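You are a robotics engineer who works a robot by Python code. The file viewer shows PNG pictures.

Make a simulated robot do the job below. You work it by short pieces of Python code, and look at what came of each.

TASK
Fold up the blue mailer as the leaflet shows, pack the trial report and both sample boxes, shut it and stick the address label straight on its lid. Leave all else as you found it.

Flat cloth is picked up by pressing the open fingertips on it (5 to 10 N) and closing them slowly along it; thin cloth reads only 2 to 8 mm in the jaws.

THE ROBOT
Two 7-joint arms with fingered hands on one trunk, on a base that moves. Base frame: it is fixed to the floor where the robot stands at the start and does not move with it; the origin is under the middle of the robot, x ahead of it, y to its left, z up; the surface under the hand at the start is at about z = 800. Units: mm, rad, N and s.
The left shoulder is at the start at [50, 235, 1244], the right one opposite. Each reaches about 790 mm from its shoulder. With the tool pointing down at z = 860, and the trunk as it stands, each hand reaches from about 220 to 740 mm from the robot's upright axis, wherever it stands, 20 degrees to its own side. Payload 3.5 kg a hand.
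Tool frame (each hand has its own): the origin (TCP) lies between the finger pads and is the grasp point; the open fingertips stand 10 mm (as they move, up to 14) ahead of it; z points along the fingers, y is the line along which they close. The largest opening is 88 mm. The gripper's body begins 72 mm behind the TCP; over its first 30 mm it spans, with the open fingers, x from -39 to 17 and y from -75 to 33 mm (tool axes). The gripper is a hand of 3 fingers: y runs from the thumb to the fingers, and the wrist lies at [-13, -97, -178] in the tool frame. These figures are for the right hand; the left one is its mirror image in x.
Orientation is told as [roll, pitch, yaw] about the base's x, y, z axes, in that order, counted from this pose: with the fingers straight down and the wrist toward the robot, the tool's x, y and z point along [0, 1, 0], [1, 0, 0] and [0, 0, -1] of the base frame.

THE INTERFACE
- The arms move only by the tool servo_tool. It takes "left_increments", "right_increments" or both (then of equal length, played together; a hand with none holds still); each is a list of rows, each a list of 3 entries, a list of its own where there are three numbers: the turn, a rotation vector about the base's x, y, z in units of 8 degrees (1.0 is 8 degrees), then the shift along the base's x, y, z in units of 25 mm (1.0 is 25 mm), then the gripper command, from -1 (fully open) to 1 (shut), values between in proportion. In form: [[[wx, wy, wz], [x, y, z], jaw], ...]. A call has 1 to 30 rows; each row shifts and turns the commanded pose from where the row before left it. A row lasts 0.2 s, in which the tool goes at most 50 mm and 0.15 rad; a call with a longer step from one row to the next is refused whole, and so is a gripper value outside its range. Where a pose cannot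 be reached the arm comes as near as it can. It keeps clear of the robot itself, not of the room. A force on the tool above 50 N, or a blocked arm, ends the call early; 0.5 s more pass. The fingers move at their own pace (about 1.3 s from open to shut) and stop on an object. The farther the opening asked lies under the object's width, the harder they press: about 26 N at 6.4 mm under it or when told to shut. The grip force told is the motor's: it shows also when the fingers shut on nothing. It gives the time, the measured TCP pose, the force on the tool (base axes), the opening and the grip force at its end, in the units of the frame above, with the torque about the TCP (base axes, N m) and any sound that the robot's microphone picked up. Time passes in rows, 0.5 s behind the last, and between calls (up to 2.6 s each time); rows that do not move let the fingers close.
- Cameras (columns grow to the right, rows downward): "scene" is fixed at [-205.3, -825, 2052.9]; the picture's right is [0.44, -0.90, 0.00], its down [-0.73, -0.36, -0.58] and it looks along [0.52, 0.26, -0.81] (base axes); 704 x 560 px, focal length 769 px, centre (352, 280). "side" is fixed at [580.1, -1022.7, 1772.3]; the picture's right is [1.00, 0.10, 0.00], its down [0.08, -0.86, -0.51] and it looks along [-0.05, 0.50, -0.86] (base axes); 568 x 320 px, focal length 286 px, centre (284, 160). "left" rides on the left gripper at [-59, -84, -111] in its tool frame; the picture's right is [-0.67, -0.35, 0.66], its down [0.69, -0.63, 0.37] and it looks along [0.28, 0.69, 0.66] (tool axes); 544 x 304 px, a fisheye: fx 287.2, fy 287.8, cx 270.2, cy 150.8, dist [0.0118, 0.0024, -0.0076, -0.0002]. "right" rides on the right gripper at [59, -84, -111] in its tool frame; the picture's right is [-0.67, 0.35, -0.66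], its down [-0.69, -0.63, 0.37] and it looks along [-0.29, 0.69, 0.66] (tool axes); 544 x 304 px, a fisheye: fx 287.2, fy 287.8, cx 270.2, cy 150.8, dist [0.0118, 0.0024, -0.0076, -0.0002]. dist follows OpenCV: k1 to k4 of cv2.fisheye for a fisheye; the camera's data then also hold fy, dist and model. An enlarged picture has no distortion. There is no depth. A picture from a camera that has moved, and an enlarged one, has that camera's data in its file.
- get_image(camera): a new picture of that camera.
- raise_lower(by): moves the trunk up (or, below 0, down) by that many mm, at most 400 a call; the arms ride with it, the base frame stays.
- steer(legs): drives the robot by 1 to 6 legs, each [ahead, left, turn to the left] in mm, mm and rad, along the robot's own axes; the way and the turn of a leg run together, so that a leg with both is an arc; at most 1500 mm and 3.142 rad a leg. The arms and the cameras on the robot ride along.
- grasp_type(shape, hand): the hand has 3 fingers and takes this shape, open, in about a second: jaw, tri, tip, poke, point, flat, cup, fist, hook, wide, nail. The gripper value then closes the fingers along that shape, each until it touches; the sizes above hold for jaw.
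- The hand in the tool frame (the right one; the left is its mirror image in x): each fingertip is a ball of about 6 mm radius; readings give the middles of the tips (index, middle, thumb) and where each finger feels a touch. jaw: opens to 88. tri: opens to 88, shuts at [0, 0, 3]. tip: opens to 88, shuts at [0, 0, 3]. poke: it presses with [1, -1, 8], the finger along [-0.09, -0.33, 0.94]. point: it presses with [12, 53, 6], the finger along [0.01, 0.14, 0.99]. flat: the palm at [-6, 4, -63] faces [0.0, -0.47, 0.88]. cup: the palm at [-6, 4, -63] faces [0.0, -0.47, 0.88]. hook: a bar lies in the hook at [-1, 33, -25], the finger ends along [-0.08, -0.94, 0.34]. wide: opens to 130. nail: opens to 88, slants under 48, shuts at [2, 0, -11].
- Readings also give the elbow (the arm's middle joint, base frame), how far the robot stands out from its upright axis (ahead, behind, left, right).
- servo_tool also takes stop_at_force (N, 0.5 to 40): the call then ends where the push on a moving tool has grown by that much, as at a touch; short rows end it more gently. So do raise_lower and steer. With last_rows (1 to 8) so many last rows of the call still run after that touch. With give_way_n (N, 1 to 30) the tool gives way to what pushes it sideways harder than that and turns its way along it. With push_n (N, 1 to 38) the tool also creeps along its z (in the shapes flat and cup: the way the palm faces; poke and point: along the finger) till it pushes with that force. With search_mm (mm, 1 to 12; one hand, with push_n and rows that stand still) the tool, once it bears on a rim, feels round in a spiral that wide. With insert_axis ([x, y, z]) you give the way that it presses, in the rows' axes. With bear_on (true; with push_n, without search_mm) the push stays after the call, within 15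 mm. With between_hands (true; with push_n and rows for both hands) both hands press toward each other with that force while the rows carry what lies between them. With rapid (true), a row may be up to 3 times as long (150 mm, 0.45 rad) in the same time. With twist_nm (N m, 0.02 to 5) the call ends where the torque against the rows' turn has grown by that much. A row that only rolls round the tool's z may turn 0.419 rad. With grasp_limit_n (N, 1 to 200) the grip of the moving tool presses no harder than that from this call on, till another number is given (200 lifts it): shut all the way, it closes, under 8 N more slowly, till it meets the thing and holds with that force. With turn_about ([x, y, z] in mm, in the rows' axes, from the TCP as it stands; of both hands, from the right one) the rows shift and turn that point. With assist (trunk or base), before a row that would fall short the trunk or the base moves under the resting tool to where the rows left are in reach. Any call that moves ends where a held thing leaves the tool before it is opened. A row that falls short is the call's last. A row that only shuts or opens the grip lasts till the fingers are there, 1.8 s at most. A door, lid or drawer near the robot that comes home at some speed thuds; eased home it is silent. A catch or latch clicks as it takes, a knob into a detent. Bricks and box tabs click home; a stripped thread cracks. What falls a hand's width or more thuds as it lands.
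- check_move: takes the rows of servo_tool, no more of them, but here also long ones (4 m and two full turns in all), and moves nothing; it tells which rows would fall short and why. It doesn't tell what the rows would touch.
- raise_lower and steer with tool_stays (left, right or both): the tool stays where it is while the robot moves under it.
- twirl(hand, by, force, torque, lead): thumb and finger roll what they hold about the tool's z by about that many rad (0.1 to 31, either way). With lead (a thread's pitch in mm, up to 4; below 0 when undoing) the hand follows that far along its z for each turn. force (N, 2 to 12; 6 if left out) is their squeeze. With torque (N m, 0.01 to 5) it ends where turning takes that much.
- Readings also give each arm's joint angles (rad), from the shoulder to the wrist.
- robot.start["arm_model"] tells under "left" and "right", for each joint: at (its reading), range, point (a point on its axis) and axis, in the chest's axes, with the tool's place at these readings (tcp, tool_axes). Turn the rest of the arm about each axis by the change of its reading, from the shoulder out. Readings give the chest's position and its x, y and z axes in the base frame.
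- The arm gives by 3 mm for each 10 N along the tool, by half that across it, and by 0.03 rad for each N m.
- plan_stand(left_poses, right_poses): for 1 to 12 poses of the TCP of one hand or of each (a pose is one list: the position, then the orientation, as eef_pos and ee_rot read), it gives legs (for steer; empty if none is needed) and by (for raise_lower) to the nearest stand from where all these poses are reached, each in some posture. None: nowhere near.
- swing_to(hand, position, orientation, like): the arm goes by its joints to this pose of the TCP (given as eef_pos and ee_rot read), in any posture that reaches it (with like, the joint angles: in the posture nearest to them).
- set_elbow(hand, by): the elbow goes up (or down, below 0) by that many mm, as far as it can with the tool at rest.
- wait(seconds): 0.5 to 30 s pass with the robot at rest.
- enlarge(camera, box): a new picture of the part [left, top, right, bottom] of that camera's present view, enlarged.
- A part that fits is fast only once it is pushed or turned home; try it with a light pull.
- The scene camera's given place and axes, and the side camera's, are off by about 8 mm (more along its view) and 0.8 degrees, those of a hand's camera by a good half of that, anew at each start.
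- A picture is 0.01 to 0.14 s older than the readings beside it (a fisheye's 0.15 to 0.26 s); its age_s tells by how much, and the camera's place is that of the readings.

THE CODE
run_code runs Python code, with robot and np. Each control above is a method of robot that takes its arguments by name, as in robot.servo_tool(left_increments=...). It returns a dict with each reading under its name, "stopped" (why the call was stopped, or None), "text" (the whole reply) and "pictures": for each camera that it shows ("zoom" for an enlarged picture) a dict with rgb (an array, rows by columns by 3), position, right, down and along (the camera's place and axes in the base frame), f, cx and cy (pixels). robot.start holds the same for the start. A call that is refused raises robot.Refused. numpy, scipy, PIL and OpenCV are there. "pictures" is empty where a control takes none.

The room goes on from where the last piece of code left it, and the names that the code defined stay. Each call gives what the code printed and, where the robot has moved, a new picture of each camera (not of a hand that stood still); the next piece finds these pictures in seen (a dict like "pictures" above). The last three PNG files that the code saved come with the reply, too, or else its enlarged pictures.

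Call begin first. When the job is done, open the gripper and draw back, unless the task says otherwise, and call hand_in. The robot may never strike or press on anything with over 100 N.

Request:
begin()

```text
The code runs in /workdir/runs/start0.
clock: 0.0
left_eef_pos: [492.0, -93.1, 1098.4]
left_ee_rot: [0.001, 0.001, 0.002]
left_force: [0.4, 0.2, -0.1]
left_moment: [0.02, -0.01, 0.02]
left_grip_width: 87.5
left_finger_force: 0.0
left_shape: jaw
left_fingertips: [[-4.8, 49.9, 1.9], [9.4, 49.8, 3.0], [0.2, -50.2, 1.6]]
left_joint angles: [1.557, 0.278, -1.073, 1.518, 1.538, -2.087, 2.122]
left_elbow: [349.1, 201.9, 1224.6]
right_eef_pos: [131.1, -571.3, 965.7]
right_ee_rot: [0.002, 0.0, 0.001]
right_force: [0.2, -0.8, 0.8]
right_moment: [-0.01, 0.02, 0.03]
right_grip_width: 87.5
right_finger_force: 0.0
right_shape: jaw
right_fingertips: [[5.5, 48.6, 1.4], [-8.9, 50.0, 2.4], [-0.4, -50.0, 1.2]]
right_joint angles: [-0.962, 0.705, 0.97, 2.037, -1.941, 1.286, 2.21]
right_elbow: [-203.6, -421.8, 1134.4]
trunk travel left (down, up): [-304.0, 151.0]
robot x, y, heading: [-2.5, -3.4, -0.002]
stands out: [555.0, 273.0, 299.0, 643.0]
chest position: [-10.5, -1.2, 1227.6]
chest axes: [[0.998, 0.0001, -0.0628], [0.0, 1.0, 0.0019], [0.0628, -0.0019, 0.998]]
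at 0 s; pictures: scene, right, left, side
```

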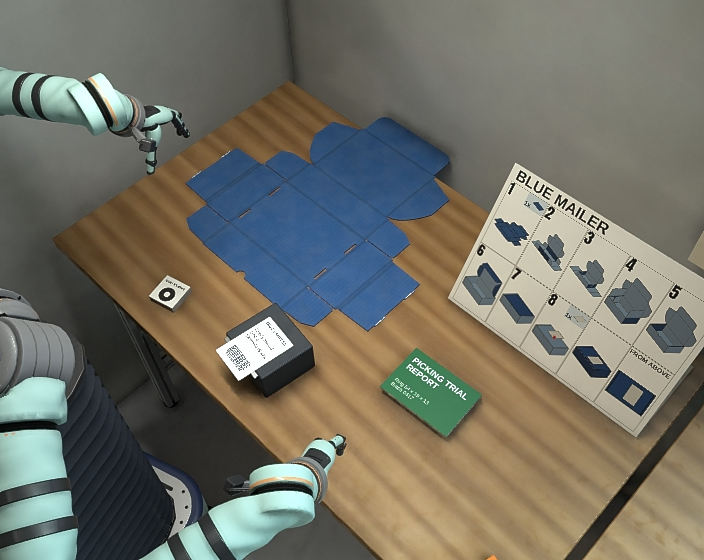

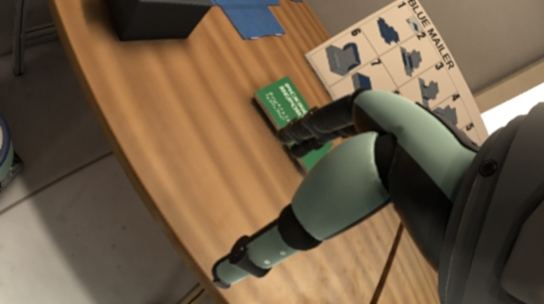

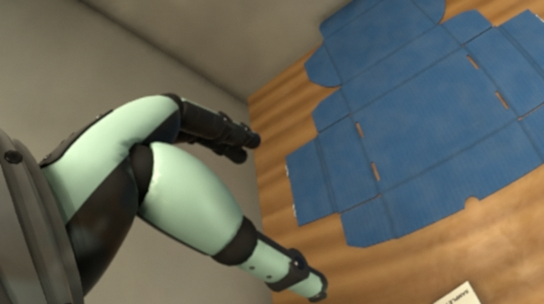

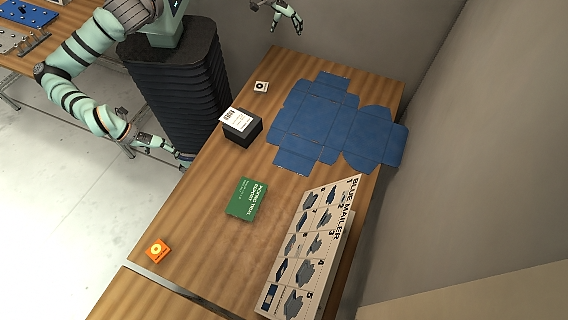

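```python
from PIL import Image
import numpy as np
print(robot.start.keys())
print(robot.start["arm_model"])
for k,v in robot.start["pictures"].items():
    print(k,{a:b for a,b in v.items() if a!='rgb'})
def zoom(cam,box,name):
    r=robot.enlarge(camera=cam,box=box)
    p=r['pictures']['zoom']
    Image.fromarray(p['rgb']).save(name)
    return p
z1=zoom('scene',[445,155,704,440],'z1.png')
z2=zoom('scene',[480,160,600,290],'z2.png')
z3=zoom('scene',[580,220,704,370],'z3.png')
print(z1['rgb'].shape)
```

```text
dict_keys(['stopped', 'text', 'clock', 'left_eef_pos', 'left_ee_rot', 'left_force', 'left_moment', 'left_grip_width', 'left_finger_force', 'left_shape', 'left_fingertips', 'left_joint angles', 'left_elbow', 'right_eef_pos', 'right_ee_rot', 'right_force', 'right_moment', 'right_grip_width', 'right_finger_force', 'right_shape', 'right_fingertips', 'right_joint angles', 'right_elbow', 'trunk travel left (down, up)', 'robot x, y, heading', 'stands out', 'chest position', 'chest axes', 'pictures', 'arm_model'])
{'left': {'at': [1.55736, 0.27803, -1.07425, 1.51774, 1.53694, -2.08811, 2.12267], 'range': [[-1.15192, 2.96706], [-0.40143, 2.56563], [-2.56563, 2.56563], [0.03491, 2.51327], [-2.86234, 2.86234], [-2.86234, 2.86234], [-3.00197, 3.00197]], 'point': [[38.8, 175.4, 0.8], [58.7, 237.0, 19.5], [149.0, 235.4, 17.8], [359.4, 203.5, 19.6], [391.9, 114.9, 36.7], [399.6, -75.6, 74.9], [435.4, -75.7, 33.1]], 'axis': [[0.0002, -0.9559, -0.2937], [0.0125, -0.2937, 0.9558], [-0.9997, 0.0172, 0.0184], [-0.0214, -0.1971, -0.9802], [-0.0398, 0.9798, -0.1962], [-0.8851, 0.4541, -0.102], [-0.6513, 0.0024, 0.7588]], 'slides': [False, False, False, False, False, False, False], 'tcp': [507.6, -88.8, -96.4], 'tool_axes': [[0.0005, 1.0, -0.0027], [0.998, -0.0003, 0.0635], [0.0635, -0.0027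, -0.998]]}, 'right': {'at': [-0.96185, 0.70581, 0.96953, 2.03628, -1.94168, 1.28718, 2.20994], 'range': [[-1.15192, 2.96706], [-0.40143, 2.56563], [-2.56563, 2.56563], [0.03491, 2.51327], [-2.86234, 2.86234], [-2.86234, 2.86234], [-3.00197, 3.00197]], 'point': [[38.8, -170.7, 1.5], [22.4, -235.5, 9.7], [-45.6, -283.7, -25.1], [-187.4, -419.3, -107.4], [-119.9, -487.5, -105.2], [48.4, -581.1, -78.5], [84.2, -581.2, -120.2]], 'axis': [[-0.0004, -0.9548, 0.2973], [-0.5727, 0.244, 0.7826], [-0.7533, -0.5331, -0.3851], [-0.2894, -0.257, 0.9221], [0.8658, -0.4811, 0.1377], [0.8533, 0.5165, 0.0715], [0.6509, -0.0019, -0.7591]], 'slides': [False, False, False, False, False, False, False], 'tcp': [156.3, -568.8, -249.9], 'tool_axes': [[0.0002, 1.0, -0.0023], [0.998, -0.0001, 0.063], [0.063, -0.0023, -0.998]]}}
scene {'position': array([-205.3, -825. , 2052.9]), 'right': array([ 0.4438, -0.8961,  0.    ]), 'down': array([-0.7303, -0.3617, -0.5795]), 'along': array([ 0.5193,  0.2572, -0.815 ]), 'f': 769.3, 'cx': 352.0, 'cy': 280.0, 'age_s': 0.104}
right {'position': array([  46.1, -513.9, 1077.3]), 'right': array([ 0.3499, -0.6708,  0.654 ]), 'down': array([-0.6299, -0.6851, -0.3658]), 'along': array([ 0.6933, -0.284 , -0.6623]), 'f': 287.2, 'cx': 270.2, 'cy': 150.8, 'fy': 287.8, 'dist': array([ 0.0118,  0.0024, -0.0076, -0.0002]), 'model': 'fisheye', 'age_s': 0.226}
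left {'position': array([ 407. , -152.3, 1208.8]), 'right': array([-0.348 , -0.6702, -0.6555]), 'down': array([-0.6307,  0.6847, -0.3653]), 'along': array([ 0.6936,  0.2864, -0.661 ]), 'f': 287.2, 'cx': 270.2, 'cy': 150.8, 'fy': 287.8, 'dist': array([ 0.0118,  0.0024, -0.0076, -0.0002]), 'model': 'fisheye', 'age_s': 0.203}
side {'position': array([  580.1, -1022.7,  1772.3]), 'right': array([0.9954, 0.0957, 0.    ]), 'down': array([ 0.0825, -0.858 , -0.507 ]), 'along': array([-0.0485,  0.5047, -0.8619]), 'f': 285.6, 'cx': 284.0, 'cy': 160.0, 'age_s': 0.095}
(560, 704, 3)
at 0 s; pictures: z1.png, z2.png, z3.png
```

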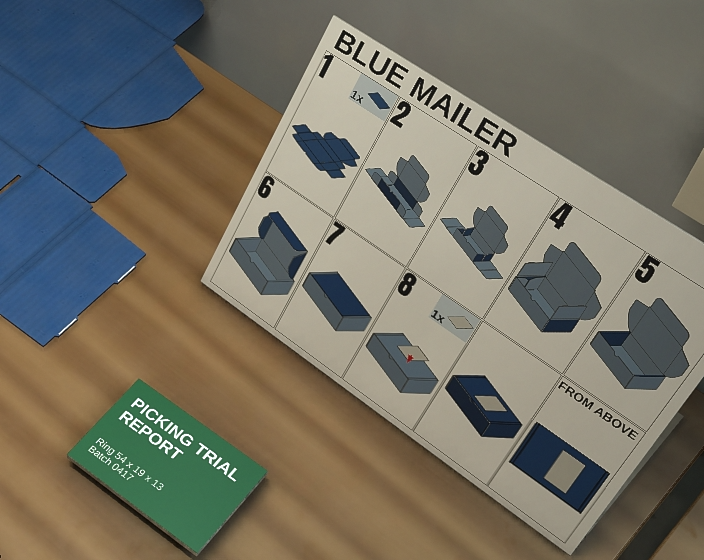

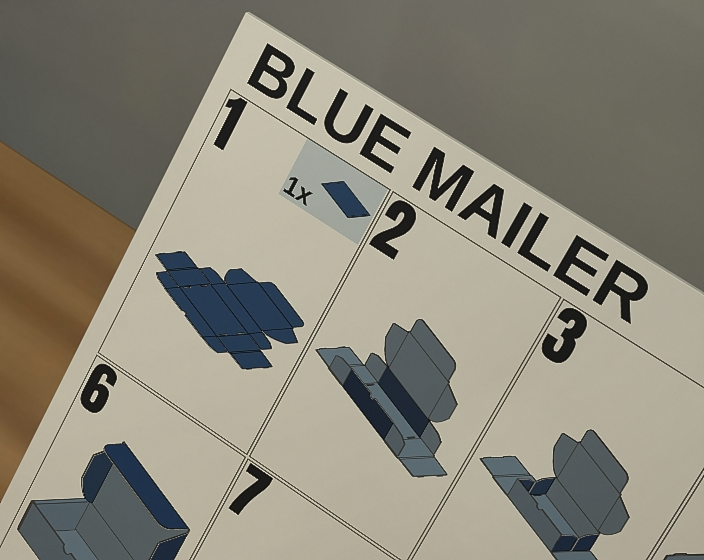

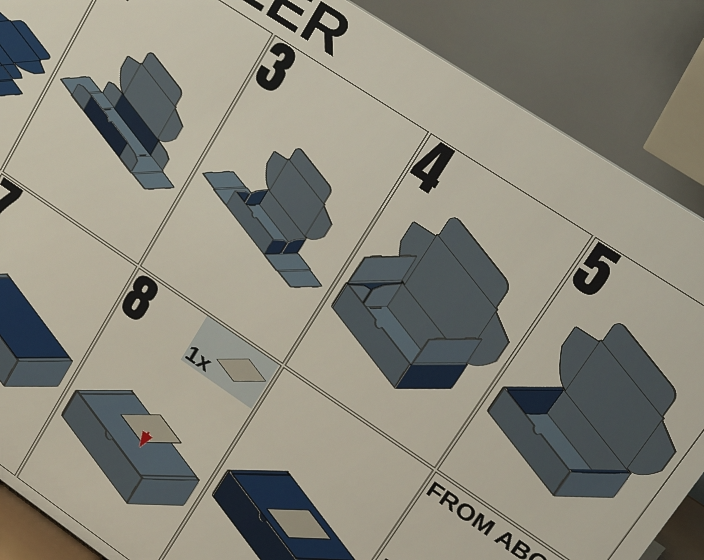

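```python
import cv2
def ray(p,u,v):
    if p.get('model')=='fisheye':
        K=np.array([[p['f'],0,p['cx']],[0,p['fy'],p['cy']],[0,0,1.]])
        xy=cv2.fisheye.undistortPoints(np.array([[[u,v]]],float),K,np.array(p['dist'],float))[0,0]
    else:
        xy=[(u-p['cx'])/p['f'],(v-p['cy'])/p.get('fy',p['f'])]
    d=np.array(p['right'])*xy[0]+np.array(p['down'])*xy[1]+np.array(p['along'])
    return d/np.linalg.norm(d)
def onz(p,u,v,z=800):
    d=ray(p,u,v); o=np.array(p['position'])
    return o+d*(z-o[2])/d[2]
def proj(p,P):
    P=np.asarray(P,float); D=P-np.array(p['position'])
    x=D@np.array(p['right']); y=D@np.array(p['down']); z=D@np.array(p['along'])
    if p.get('model')=='fisheye':
        r=np.hypot(x,y); th=np.arctan2(r,z); k=p['dist']
        td=th*(1+k[0]*th**2+k[1]*th**4+k[2]*th**6+k[3]*th**8)
        s=td/np.maximum(r,1e-9)
        return np.stack([p['cx']+p['f']*x*s,p['cy']+p['fy']*y*s],-1)
    return np.stack([p['cx']+p['f']*x/z,p['cy']+p.get('fy',p['f'])*y/z],-1)
def ortho(p,x0,x1,y0,y1,z=800,s=1.5,grid=50):
    # image up = +x, image left=+y
    W=int((y1-y0)*s);H=int((x1-x0)*s)
    yy=y1-(np.arange(W)+.5)/s; xx=x1-(np.arange(H)+.5)/s
    Y,X=np.meshgrid(yy,xx)
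    uv=proj(p,np.stack([X,Y,np.full_like(X,z)],-1)).astype(np.float32)
    im=cv2.remap(np.ascontiguousarray(p['rgb']),uv[...,0],uv[...,1],cv2.INTER_CUBIC)
    if grid:
        for x in range(int(np.ceil(x0/grid)*grid),int(x1)+1,grid):
            r=int((x1-x)*s); cv2.line(im,(0,r),(8,r),(255,255,0),1); cv2.putText(im,str(x),(10,r+4),0,.4,(255,255,0),1)
            for y in range(int(np.ceil(y0/grid)*grid),int(y1)+1,grid):
                c=int((y1-y)*s); cv2.circle(im,(c,r),1,(255,255,0),-1)
        for y in range(int(np.ceil(y0/grid)*grid),int(y1)+1,grid):
            c=int((y1-y)*s); cv2.line(im,(c,0),(c,8),(255,255,0),1); cv2.putText(im,str(y),(c-16,20),0,.4,(255,255,0),1)
    return im
def save(im,name): Image.fromarray(im).save(name)
S0=robot.start['pictures']
zb=zoom('scene',[170,100,470,340],'zb.png')
save(ortho(zb,250,900,-620,80,s=1.5),'o1.png')
save(ortho(S0['side'],100,950,-1150,150,s=0.9,grid=100),'o2.png')
```

```text
at 0 s; pictures: zb.png, o1.png, o2.png
```

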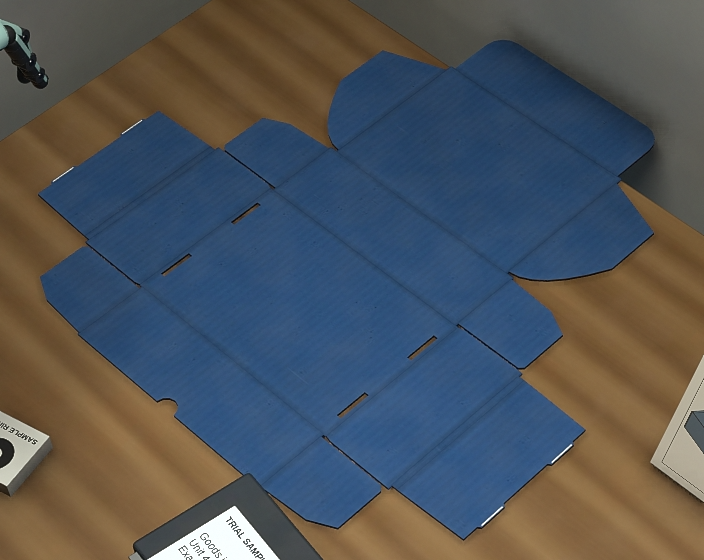

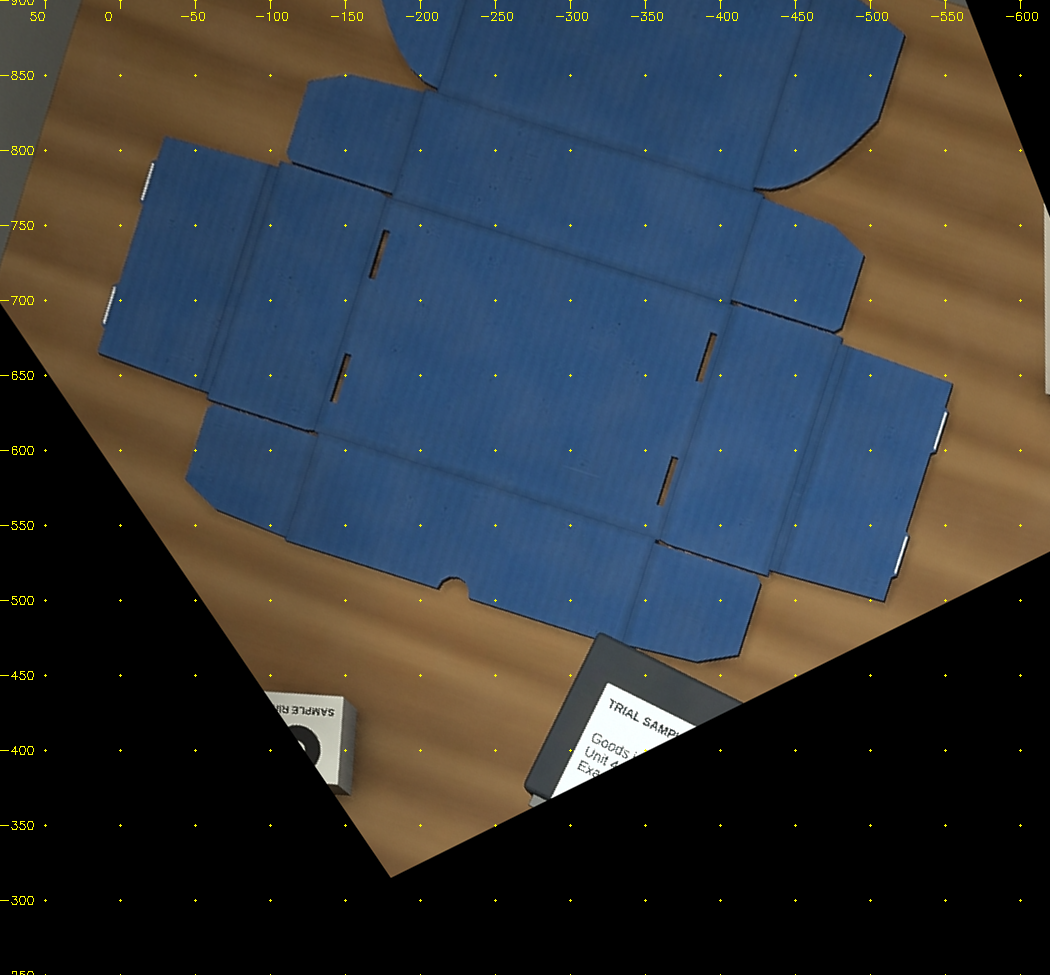

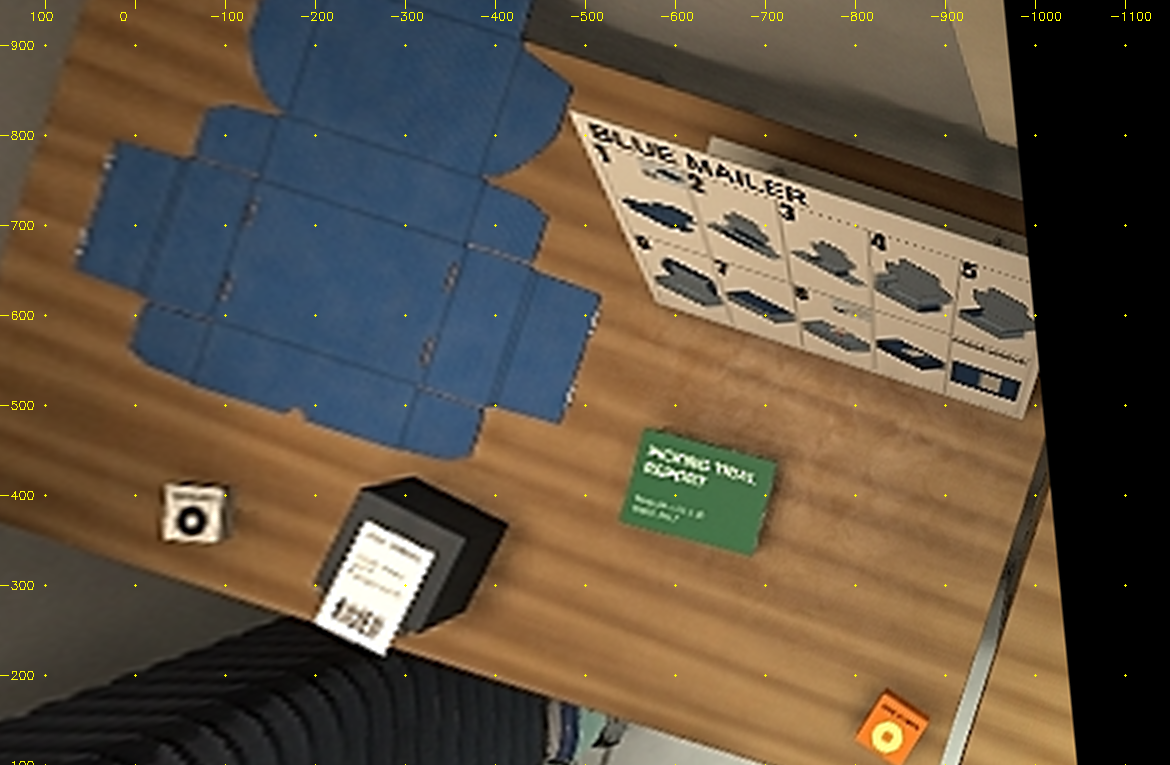

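```python
def zrect(box,quad=None):
    return robot.enlarge(camera='scene',box=box)['pictures']['zoom']
# leaflet corners in scene px approx
ps=S0['scene']
# from z1: TL(334,15) BL(202,282) BR(570,556)
def z2s(p,u,v,z=None):
    d=ray(p,u,v); return proj(ps,np.array(p['position'])+d*1000)
src=np.array([z2s(z1,*q) for q in [(324,51),(211,279),(566,543),(761,292)]],np.float32)
print(src)
def leaf(p,name,x0,x1,y0,y1,s):
    H=cv2.getPerspectiveTransform(np.array([[0,0],[0,240],[420,240],[420,0]],np.float32),src)
    X,Y=np.meshgrid(np.arange(x0,x1,1/s),np.arange(y0,y1,1/s))
    uv=cv2.perspectiveTransform(np.stack([X,Y],-1).astype(np.float32),H)
    D=np.array(ps['right'])*((uv[...,0:1]-ps['cx'])/ps['f'])+np.array(ps['down'])*((uv[...,1:2]-ps['cy'])/ps['f'])+np.array(ps['along'])
    q=proj(p,np.array(p['position'])+D*1000).astype(np.float32)
    return cv2.remap(np.ascontiguousarray(p['rgb']),q[...,0],q[...,1],cv2.INTER_CUBIC)
a=zrect([515,200,635,300]); b=zrect([590,255,704,365]); c=zrect([450,250,570,360])
im=np.hstack([leaf(a,'',84,252,0,120,5)])
save(im,'l1.png')
save(leaf(b,'',250,420,0,120,5),'l2.png')
save(leaf(c,'',0,252,120,240,5),'l3.png')
```

```text
[[510.55835 180.98407]
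 [453.05542 297.01266]
 [633.7103  431.3641 ]
 [732.94257 303.63187]]
at 0 s; pictures: l1.png, l2.png, l3.png
```

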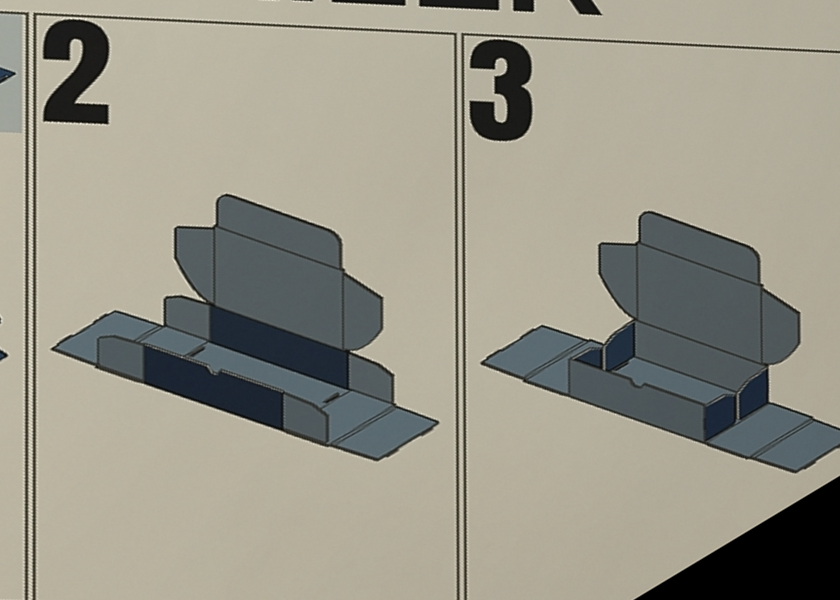

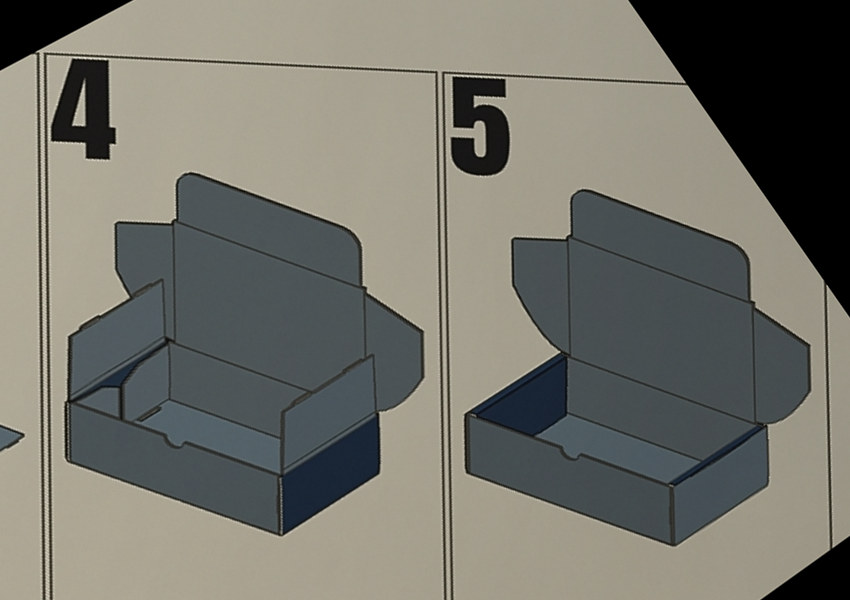

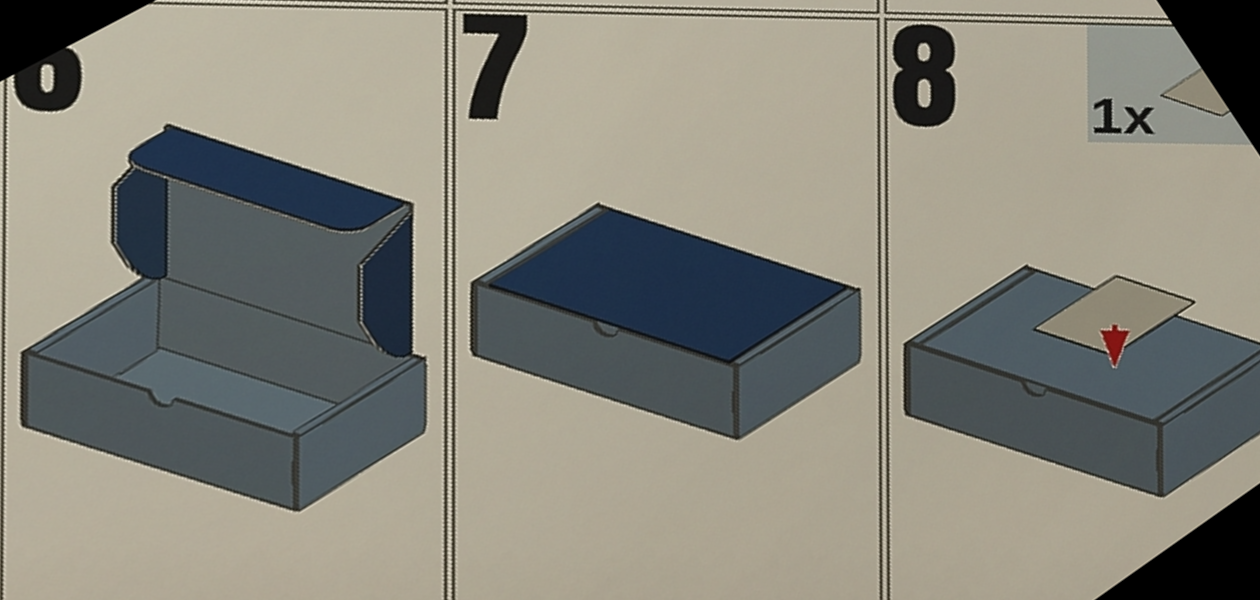

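```python
a=zoom('scene',[135,262,205,322],'a.png'); b=zoom('scene',[205,295,325,400],'b.png'); c=zoom('side',[130,228,186,272],'c.png')
d=zrect([560,330,680,440])
e=zoom('side',[0,0,142,80],'e.png')
save(np.vstack([np.hstack([a['rgb'],b['rgb']])]),'m1.png')
save(np.vstack([c['rgb'],e['rgb']]),'m2.png')
save(leaf(d,'',250,430,120,245,5),'m3.png')
```

```text
at 0 s; pictures: m1.png, m2.png, m3.png
```

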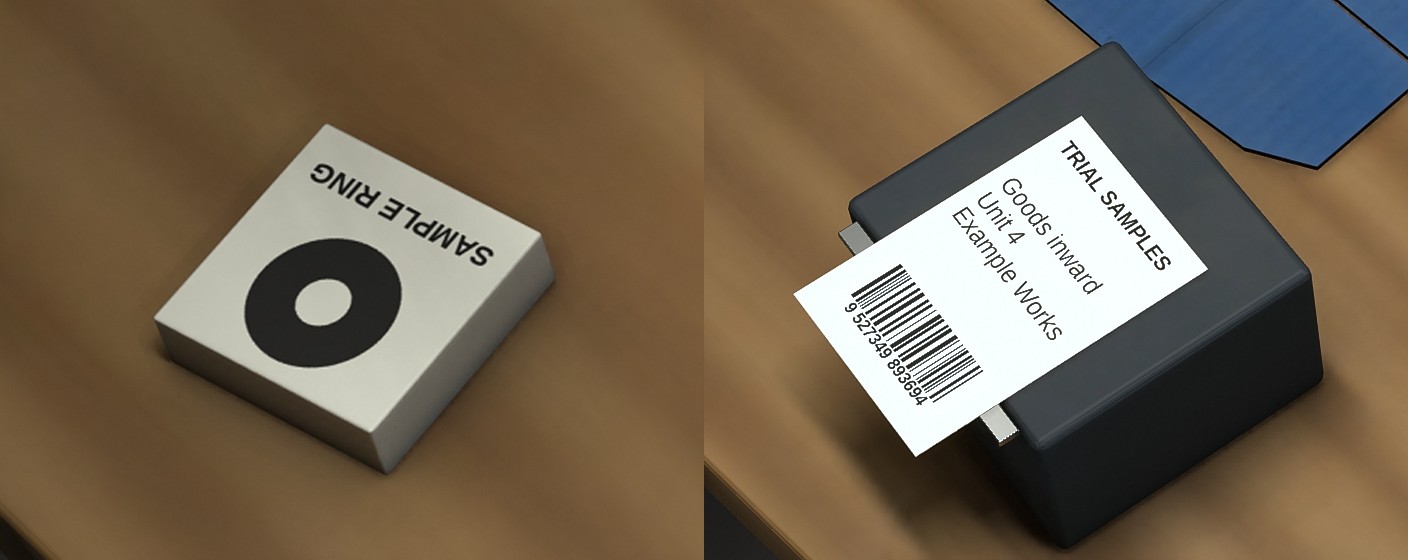

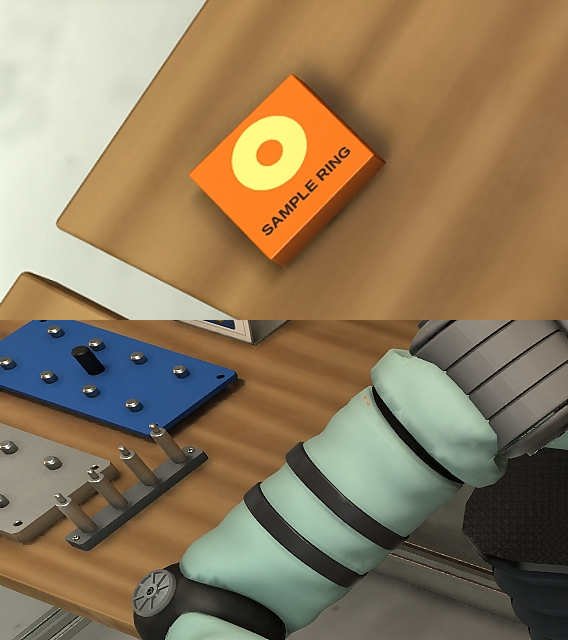

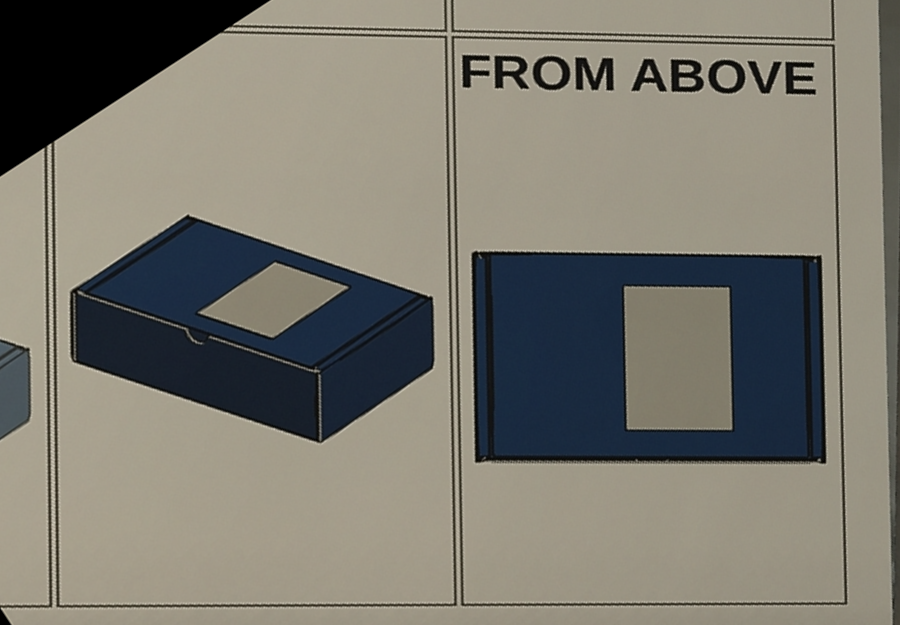

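```python
import time
a=zoom('scene',[110,70,230,190],'a.png'); b=zoom('scene',[0,280,350,560],'b.png'); c=zoom('side',[90,0,330,200],'c.png')
```

```text
at 0 s; pictures: a.png, b.png, c.png
```

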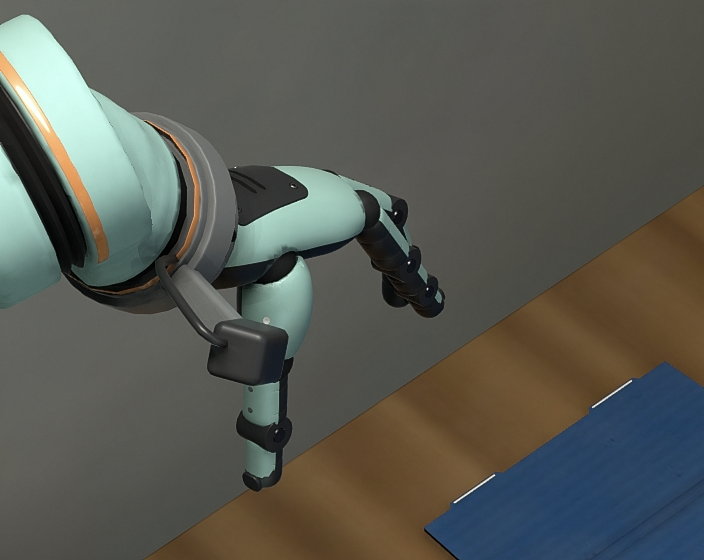

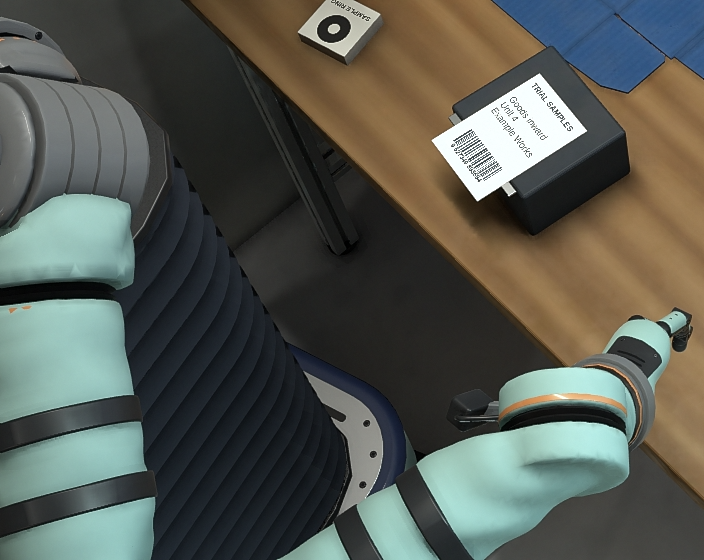

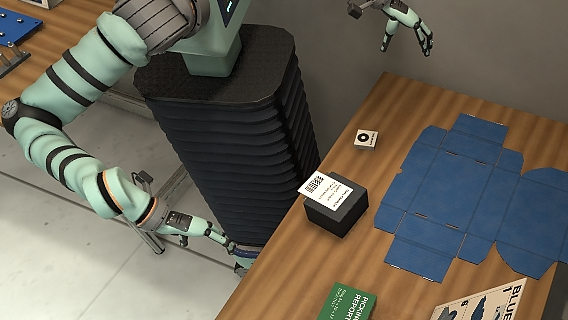

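```python
from scipy.spatial.transform import Rotation as Rot
th=-0.295
U=np.array([np.cos(th),np.sin(th),0]);V=np.array([-np.sin(th),np.cos(th),0]);Z=np.array([0,0,1.])
def uv(P): P=np.array(P); return np.round([P@U,P@V,P[2]],0)
print('floor/wall',[uv(onz(b,*q,z=0)) for q in [(252,245),(298,207),(340,250)]])
print('table corners scene',[uv(onz(ps,*q)) for q in [(52,240),(291,81),(380,558),(570,558),(704,385)]])
pd=S0['side']
print('table corners side',[uv(onz(pd,*q)) for q in [(272,45),(405,82),(126,257),(120,266)]])
print('back table',[uv(onz(pd,*q)) for q in [(0,85),(55,52)]])
print('wall floor side',[uv(onz(pd,*q,z=0)) for q in [(356,312),(380,235)]])
# column
print('col top',[uv(onz(c,*q,z=1000)) for q in [(133,75),(225,110),(265,103),(293,45),(275,28)]])
save(cv2.resize((np.clip((ps['rgb']/255.)**0.6,0,1)*255).astype(np.uint8),None,fx=1.6,fy=1.6),'a.png')
save(cv2.resize((np.clip((pd['rgb']/255.)**0.7,0,1)*255).astype(np.uint8),None,fx=2,fy=2),'b.png')
```

```text
floor/wall [array([329., 332.,   0.]), array([415., 333.,   0.]), array([413., 232.,   0.])]
table corners scene [array([340., 285., 800.]), array([1025.,  280.,  800.]), array([ 328., -643.,  800.]), array([ 535., -863.,  800.]), array([ 961., -866.,  800.])]
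table corners side [array([314., 334., 800.]), array([999., 330., 800.]), array([ 295., -822.,  800.]), array([ 295., -852.,  800.])]
back table [array([-747., -411.,  800.]), array([-684., -136.,  800.])]
wall floor side [array([1189., -590.,    0.]), array([1216., -120.,    0.])]
col top [array([-162., -156., 1000.]), array([ 127., -175., 1000.]), array([ 204., -117., 1000.]), array([ 156.,  107., 1000.]), array([  73.,  154., 1000.])]
at 0 s; pictures: a.png, b.png
```

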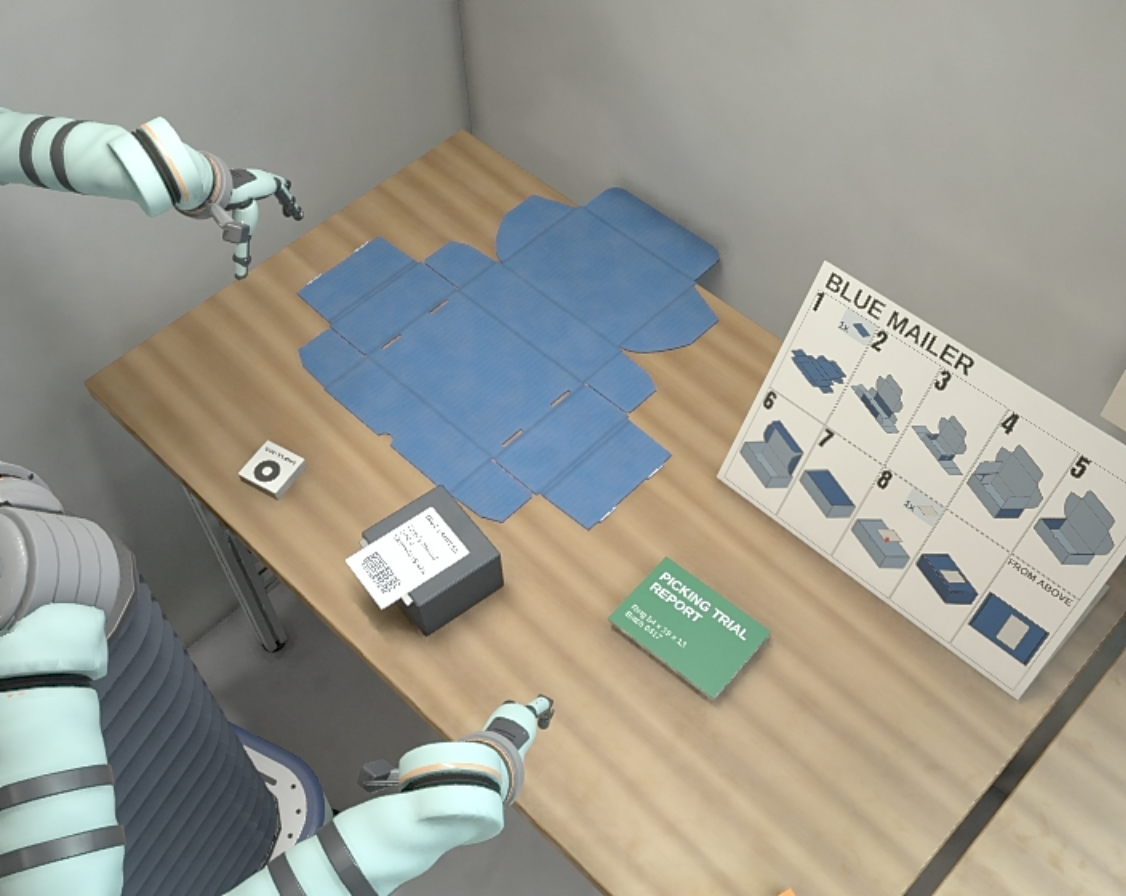

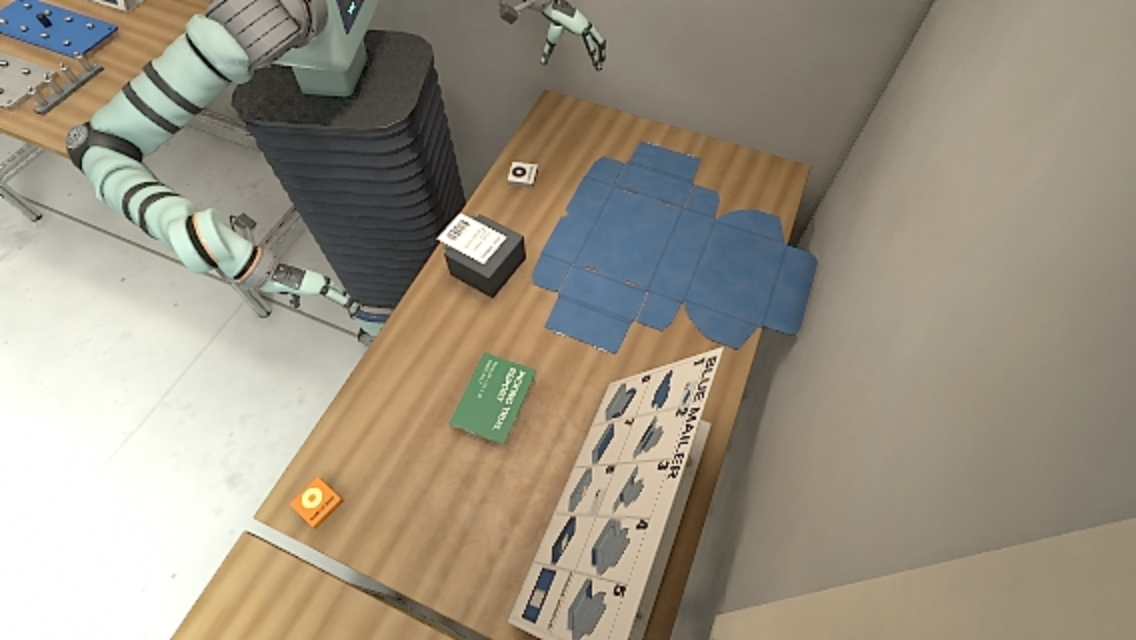

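```python
R0=np.array([[0,1,0],[1,0,0],[0,0,-1.]]).T
last={k:v for k,v in robot.start.items()}
def upd(r):
    global last
    last={**last,**{k:v for k,v in r.items() if k!='pictures'}}
    return r
def pose(h,r=None):
    r=r or last
    return np.array(r[h+'_eef_pos'],float), Rot.from_euler('xyz',r[h+'_ee_rot']).as_matrix()@R0
r=upd(robot.steer(legs=[[0,-110,0],[0,0,-0.293],[50,0,0]]))
print(r['text'])
```

```text
clock: 3.3
left_eef_pos: [494.2, -357.5, 1096.8]
left_ee_rot: [0.002, 0.004, -0.292]
left_force: [0.4, 1.1, 0.1]
left_moment: [-0.02, -0.03, -0.02]
left_grip_width: 87.5
left_finger_force: 0.0
left_shape: jaw
left_fingertips: [[-4.8, 49.9, 1.9], [9.4, 49.8, 3.0], [0.2, -50.2, 1.6]]
left_joint angles: [1.559, 0.279, -1.073, 1.518, 1.539, -2.089, 2.124]
left_elbow: [438.8, -32.9, 1226.2]
right_eef_pos: [12.7, -712.2, 965.1]
right_ee_rot: [0.0, 0.006, -0.29]
right_force: [-0.1, -0.3, -0.7]
right_moment: [-0.02, 0.0, -0.01]
right_grip_width: 87.6
right_finger_force: 0.1
right_shape: jaw
right_fingertips: [[5.5, 48.6, 1.4], [-8.9, 50.0, 2.4], [-0.4, -50.0, 1.2]]
right_joint angles: [-0.962, 0.707, 0.969, 2.035, -1.941, 1.288, 2.21]
right_elbow: [-265.4, -472.5, 1132.6]
trunk travel left (down, up): [-304.0, 151.0]
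robot x, y, heading: [49.9, -124.4, -0.287]
stands out: [558.0, 270.0, 299.0, 643.0]
chest position: [41.0, -126.6, 1228.4]
chest axes: [[0.956, -0.2859, -0.0657], [0.2866, 0.958, 0.0019], [0.0624, -0.0206, 0.9978]]
at 3 s; pictures: scene, right, left, side
```

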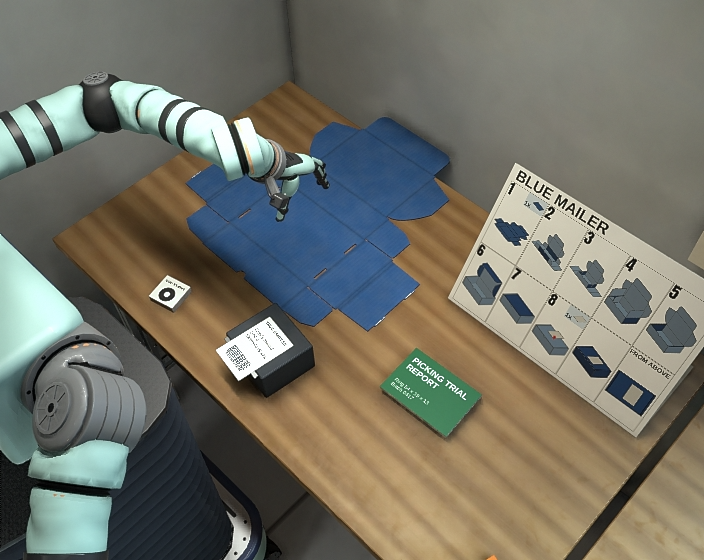

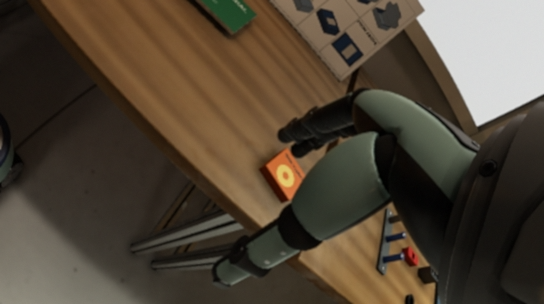

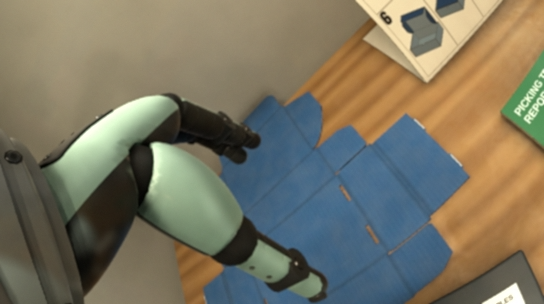

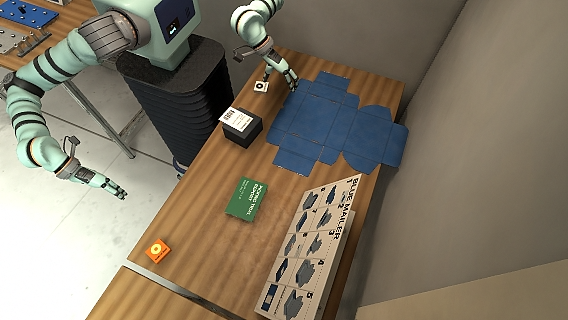

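```python
T=np.stack([U,V,Z],1)   # table->base
def toT(P): return np.asarray(P,float)@T
def toB(P): return np.asarray(P,float)@T.T
def poseT(h,r=None):
    p,R=pose(h,r); return toT(p),T.T@R
def rx(a): return Rot.from_euler('x',a,degrees=True).as_matrix()
def ry(a): return Rot.from_euler('y',a,degrees=True).as_matrix()
def rz(a): return Rot.from_euler('z',a,degrees=True).as_matrix()
jaw={'left':-1.0,'right':-1.0}
def st(r=None,hands=('left','right')):
    r=r or last
    for h in hands:
        p,R=poseT(h,r)
        print(h[0].upper(),'p',np.round(p,1),'rpy',np.round(Rot.from_matrix(R@R0.T).as_euler('xyz',degrees=True),1),'F',np.round(toT(r[h+'_force']),1),'w',r[h+'_grip_width'],'gf',r[h+'_finger_force'],'elb',np.round(toT(r[h+'_elbow'])),'q',np.round(r[h+'_joint angles'],2))
    if r.get('stopped'): print('STOPPED',r['stopped'])
def extra(r):
    keys=('clock','left_','right_','trunk travel','robot x','stands out','chest ')
    for l in r['text'].split('\n'):
        if l.startswith(keys) and 'touch' not in l and 'sound' not in l: continue
        if l.startswith('at ') and 'pictures' in l: continue
        print('  >',l)
def mkrows(h,wps,step=25,astep=7.5,n=None,start=None):
    # wps: list of (p,R,jaw) in T ; None keeps
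    p,R=start if start is not None else poseT(h); j=jaw[h]; rows=[]
    for i,w in enumerate(wps):
        p1=p if w[0] is None else np.array(w[0],float); R1=R if len(w)<2 or w[1] is None else w[1]
        j1=j if len(w)<3 or w[2] is None else w[2]
        rv=Rot.from_matrix(R1@R.T).as_rotvec(degrees=True); d=p1-p
        k=max(1,int(np.ceil(max(np.linalg.norm(d)/step,np.linalg.norm(rv)/astep)-1e-6))) if n is None else n[i]
        for _ in range(k): rows.append([list(toB(rv)/k/8),list(toB(d)/k/25),float(j1)])
        p,R,j=p1,R1,j1
    return rows
def pad(rows,n,h):
    j=rows[-1][2] if rows else jaw[h]
    return rows+[[[0,0,0],[0,0,0],j]]*(n-len(rows))
def run(L=None,Rr=None,quiet=False,**kw):
    n=max(len(L or []),len(Rr or []))
    if L: L=pad(L,n,'left')
    if Rr: Rr=pad(Rr,n,'right')
    for i in range(0,n,30):
        a={}
        if L: a['left_increments']=L[i:i+30]; jaw['left']=L[i:i+30][-1][2]
        if Rr: a['right_increments']=Rr[i:i+30]; jaw['right']=Rr[i:i+30][-1][2]
        r=upd(robot.servo_tool(**a,**kw))
        if r['stopped']: break
    if not quiet: st(r,[h for h,x in (('left',L),('right',Rr)) if x]); extra(r)
    return r
def go(h,*wps,step=30,astep=7.5,**kw):
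    rows=mkrows(h,wps,step,astep)
    return run(**{('L' if h=='left' else 'Rr'):rows},**kw)
def chk(h,*wps):
    rows=mkrows(h,wps,step=45,astep=8)
    if len(rows)>30: rows=mkrows(h,wps,step=150,astep=25)
    r=robot.check_move(**{h+'_increments':rows}); print(r['text']); return r
CAL=[]
def snap(cam):
    r=robot.get_image(camera=cam); p=dict(r['pictures'][cam]); return p
st()
chk('right',([300,-550,1050],R0),([560,-330,1050],R0))
r=go('right',([300,-550,1050],R0),([560,-360,1050],R0))
print(r['text']); print(r.keys())
```

```text
L p [ 576.8 -198.4 1096.8] rpy [0.1 0.2 0.2] F [0.1 1.2 0.1] w 87.5 gf 0.0 elb [ 429.   96. 1226.] q [ 1.56  0.28 -1.07  1.52  1.54 -2.09  2.12]
R p [ 219.2 -677.7  965.1] rpy [0.  0.3 0.3] F [-0.  -0.3 -0.7] w 87.6 gf 0.1 elb [-117. -529. 1133.] q [-0.96  0.71  0.97  2.04 -1.94  1.29  2.21]
right hand would fall short: row 5, 6, 7, 8, 11, 12 (row 5: joint 4, 7 at its end (1 is at the shoulder); short by 22.0 mm and 0.0 rad; another posture of the arm reaches the last pose; with assist the robot looks for a place from which the rows are in reach)
right fingertips at the last pose, as now bent (base frame): [[485.0, -486.0, 1050.0], [482.0, -500.0, 1049.0], [389.0, -462.0, 1051.0]]
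R p [ 321.9 -535.3 1050.4] rpy [ 0.2 -0.2  0.1] F [-0.1  0.2  0.5] w 87.9 gf 0.0 elb [ -50. -594. 1154.] q [-0.81  1.    0.96  2.52 -2.26  1.46  3.01]
  > right hand out of reach, approached as far as the arm can: row 8 (row 8: joint 4, 7 at its end (1 is at the shoulder); short by 30.0 mm and 0.0 rad)
  > right joints allow a turn about the tool's z of: [0.0, -4.538]
clock: 5.8
left_eef_pos: [491.0, -355.9, 1098.4]
left_ee_rot: [0.001, 0.004, -0.292]
left_force: [0.4, -0.2, -0.3]
left_moment: [-0.01, -0.01, 0.02]
left_grip_width: 87.5
left_finger_force: 0.0
left_shape: jaw
left_fingertips: [[-4.8, 49.9, 1.9], [9.4, 49.8, 3.0], [0.2, -50.2, 1.6]]
left_joint angles: [1.555, 0.278, -1.075, 1.518, 1.536, -2.087, 2.124]
left_elbow: [441.7, -33.0, 1223.3]
right_eef_pos: [152.4, -605.8, 1050.4]
right_ee_rot: [0.004, -0.003, -0.293]
right_force: [0.0, 0.2, 0.5]
right_moment: [0.01, -0.01, -0.01]
right_grip_width: 87.9
right_finger_force: 0.0
right_shape: jaw
right_fingertips: [[5.5, 48.6, 1.4], [-8.9, 50.0, 2.4], [-0.4, -50.0, 1.2]]
right_joint angles: [-0.806, 1.002, 0.96, 2.515, -2.264, 1.457, 3.012]
right_elbow: [-220.3, -554.0, 1154.2]
right hand out of reach, approached as far as the arm can: row 8 (row 8: joint 4, 7 at its end (1 is at the shoulder); short by 30.0 mm and 0.0 rad)
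right joints allow a turn about the tool's z of: [0.0, -4.538]
trunk travel left (down, up): [-304.0, 151.0]
robot x, y, heading: [49.7, -124.3, -0.287]
stands out: [555.0, 251.0, 300.0, 557.0]
chest position: [36.7, -124.8, 1229.3]
chest axes: [[0.9562, -0.286, -0.0625], [0.2867, 0.958, 0.0018], [0.0594, -0.0197, 0.998]]
dict_keys(['stopped', 'text', 'clock', 'left_eef_pos', 'left_ee_rot', 'left_force', 'left_moment', 'left_grip_width', 'left_finger_force', 'left_shape', 'left_fingertips', 'left_joint angles', 'left_elbow', 'right_eef_pos', 'right_ee_rot', 'right_force', 'right_moment', 'right_grip_width', 'right_finger_force', 'right_shape', 'right_fingertips', 'right_joint angles', 'right_elbow', 'right hand out of reach, approached as far as the arm can', "right joints allow a turn about the tool's z of", 'trunk travel left (down, up)', 'robot x, y, heading', 'stands out', 'chest position', 'chest axes', 'pictures'])
at 6 s; pictures: scene, right, left, side
```

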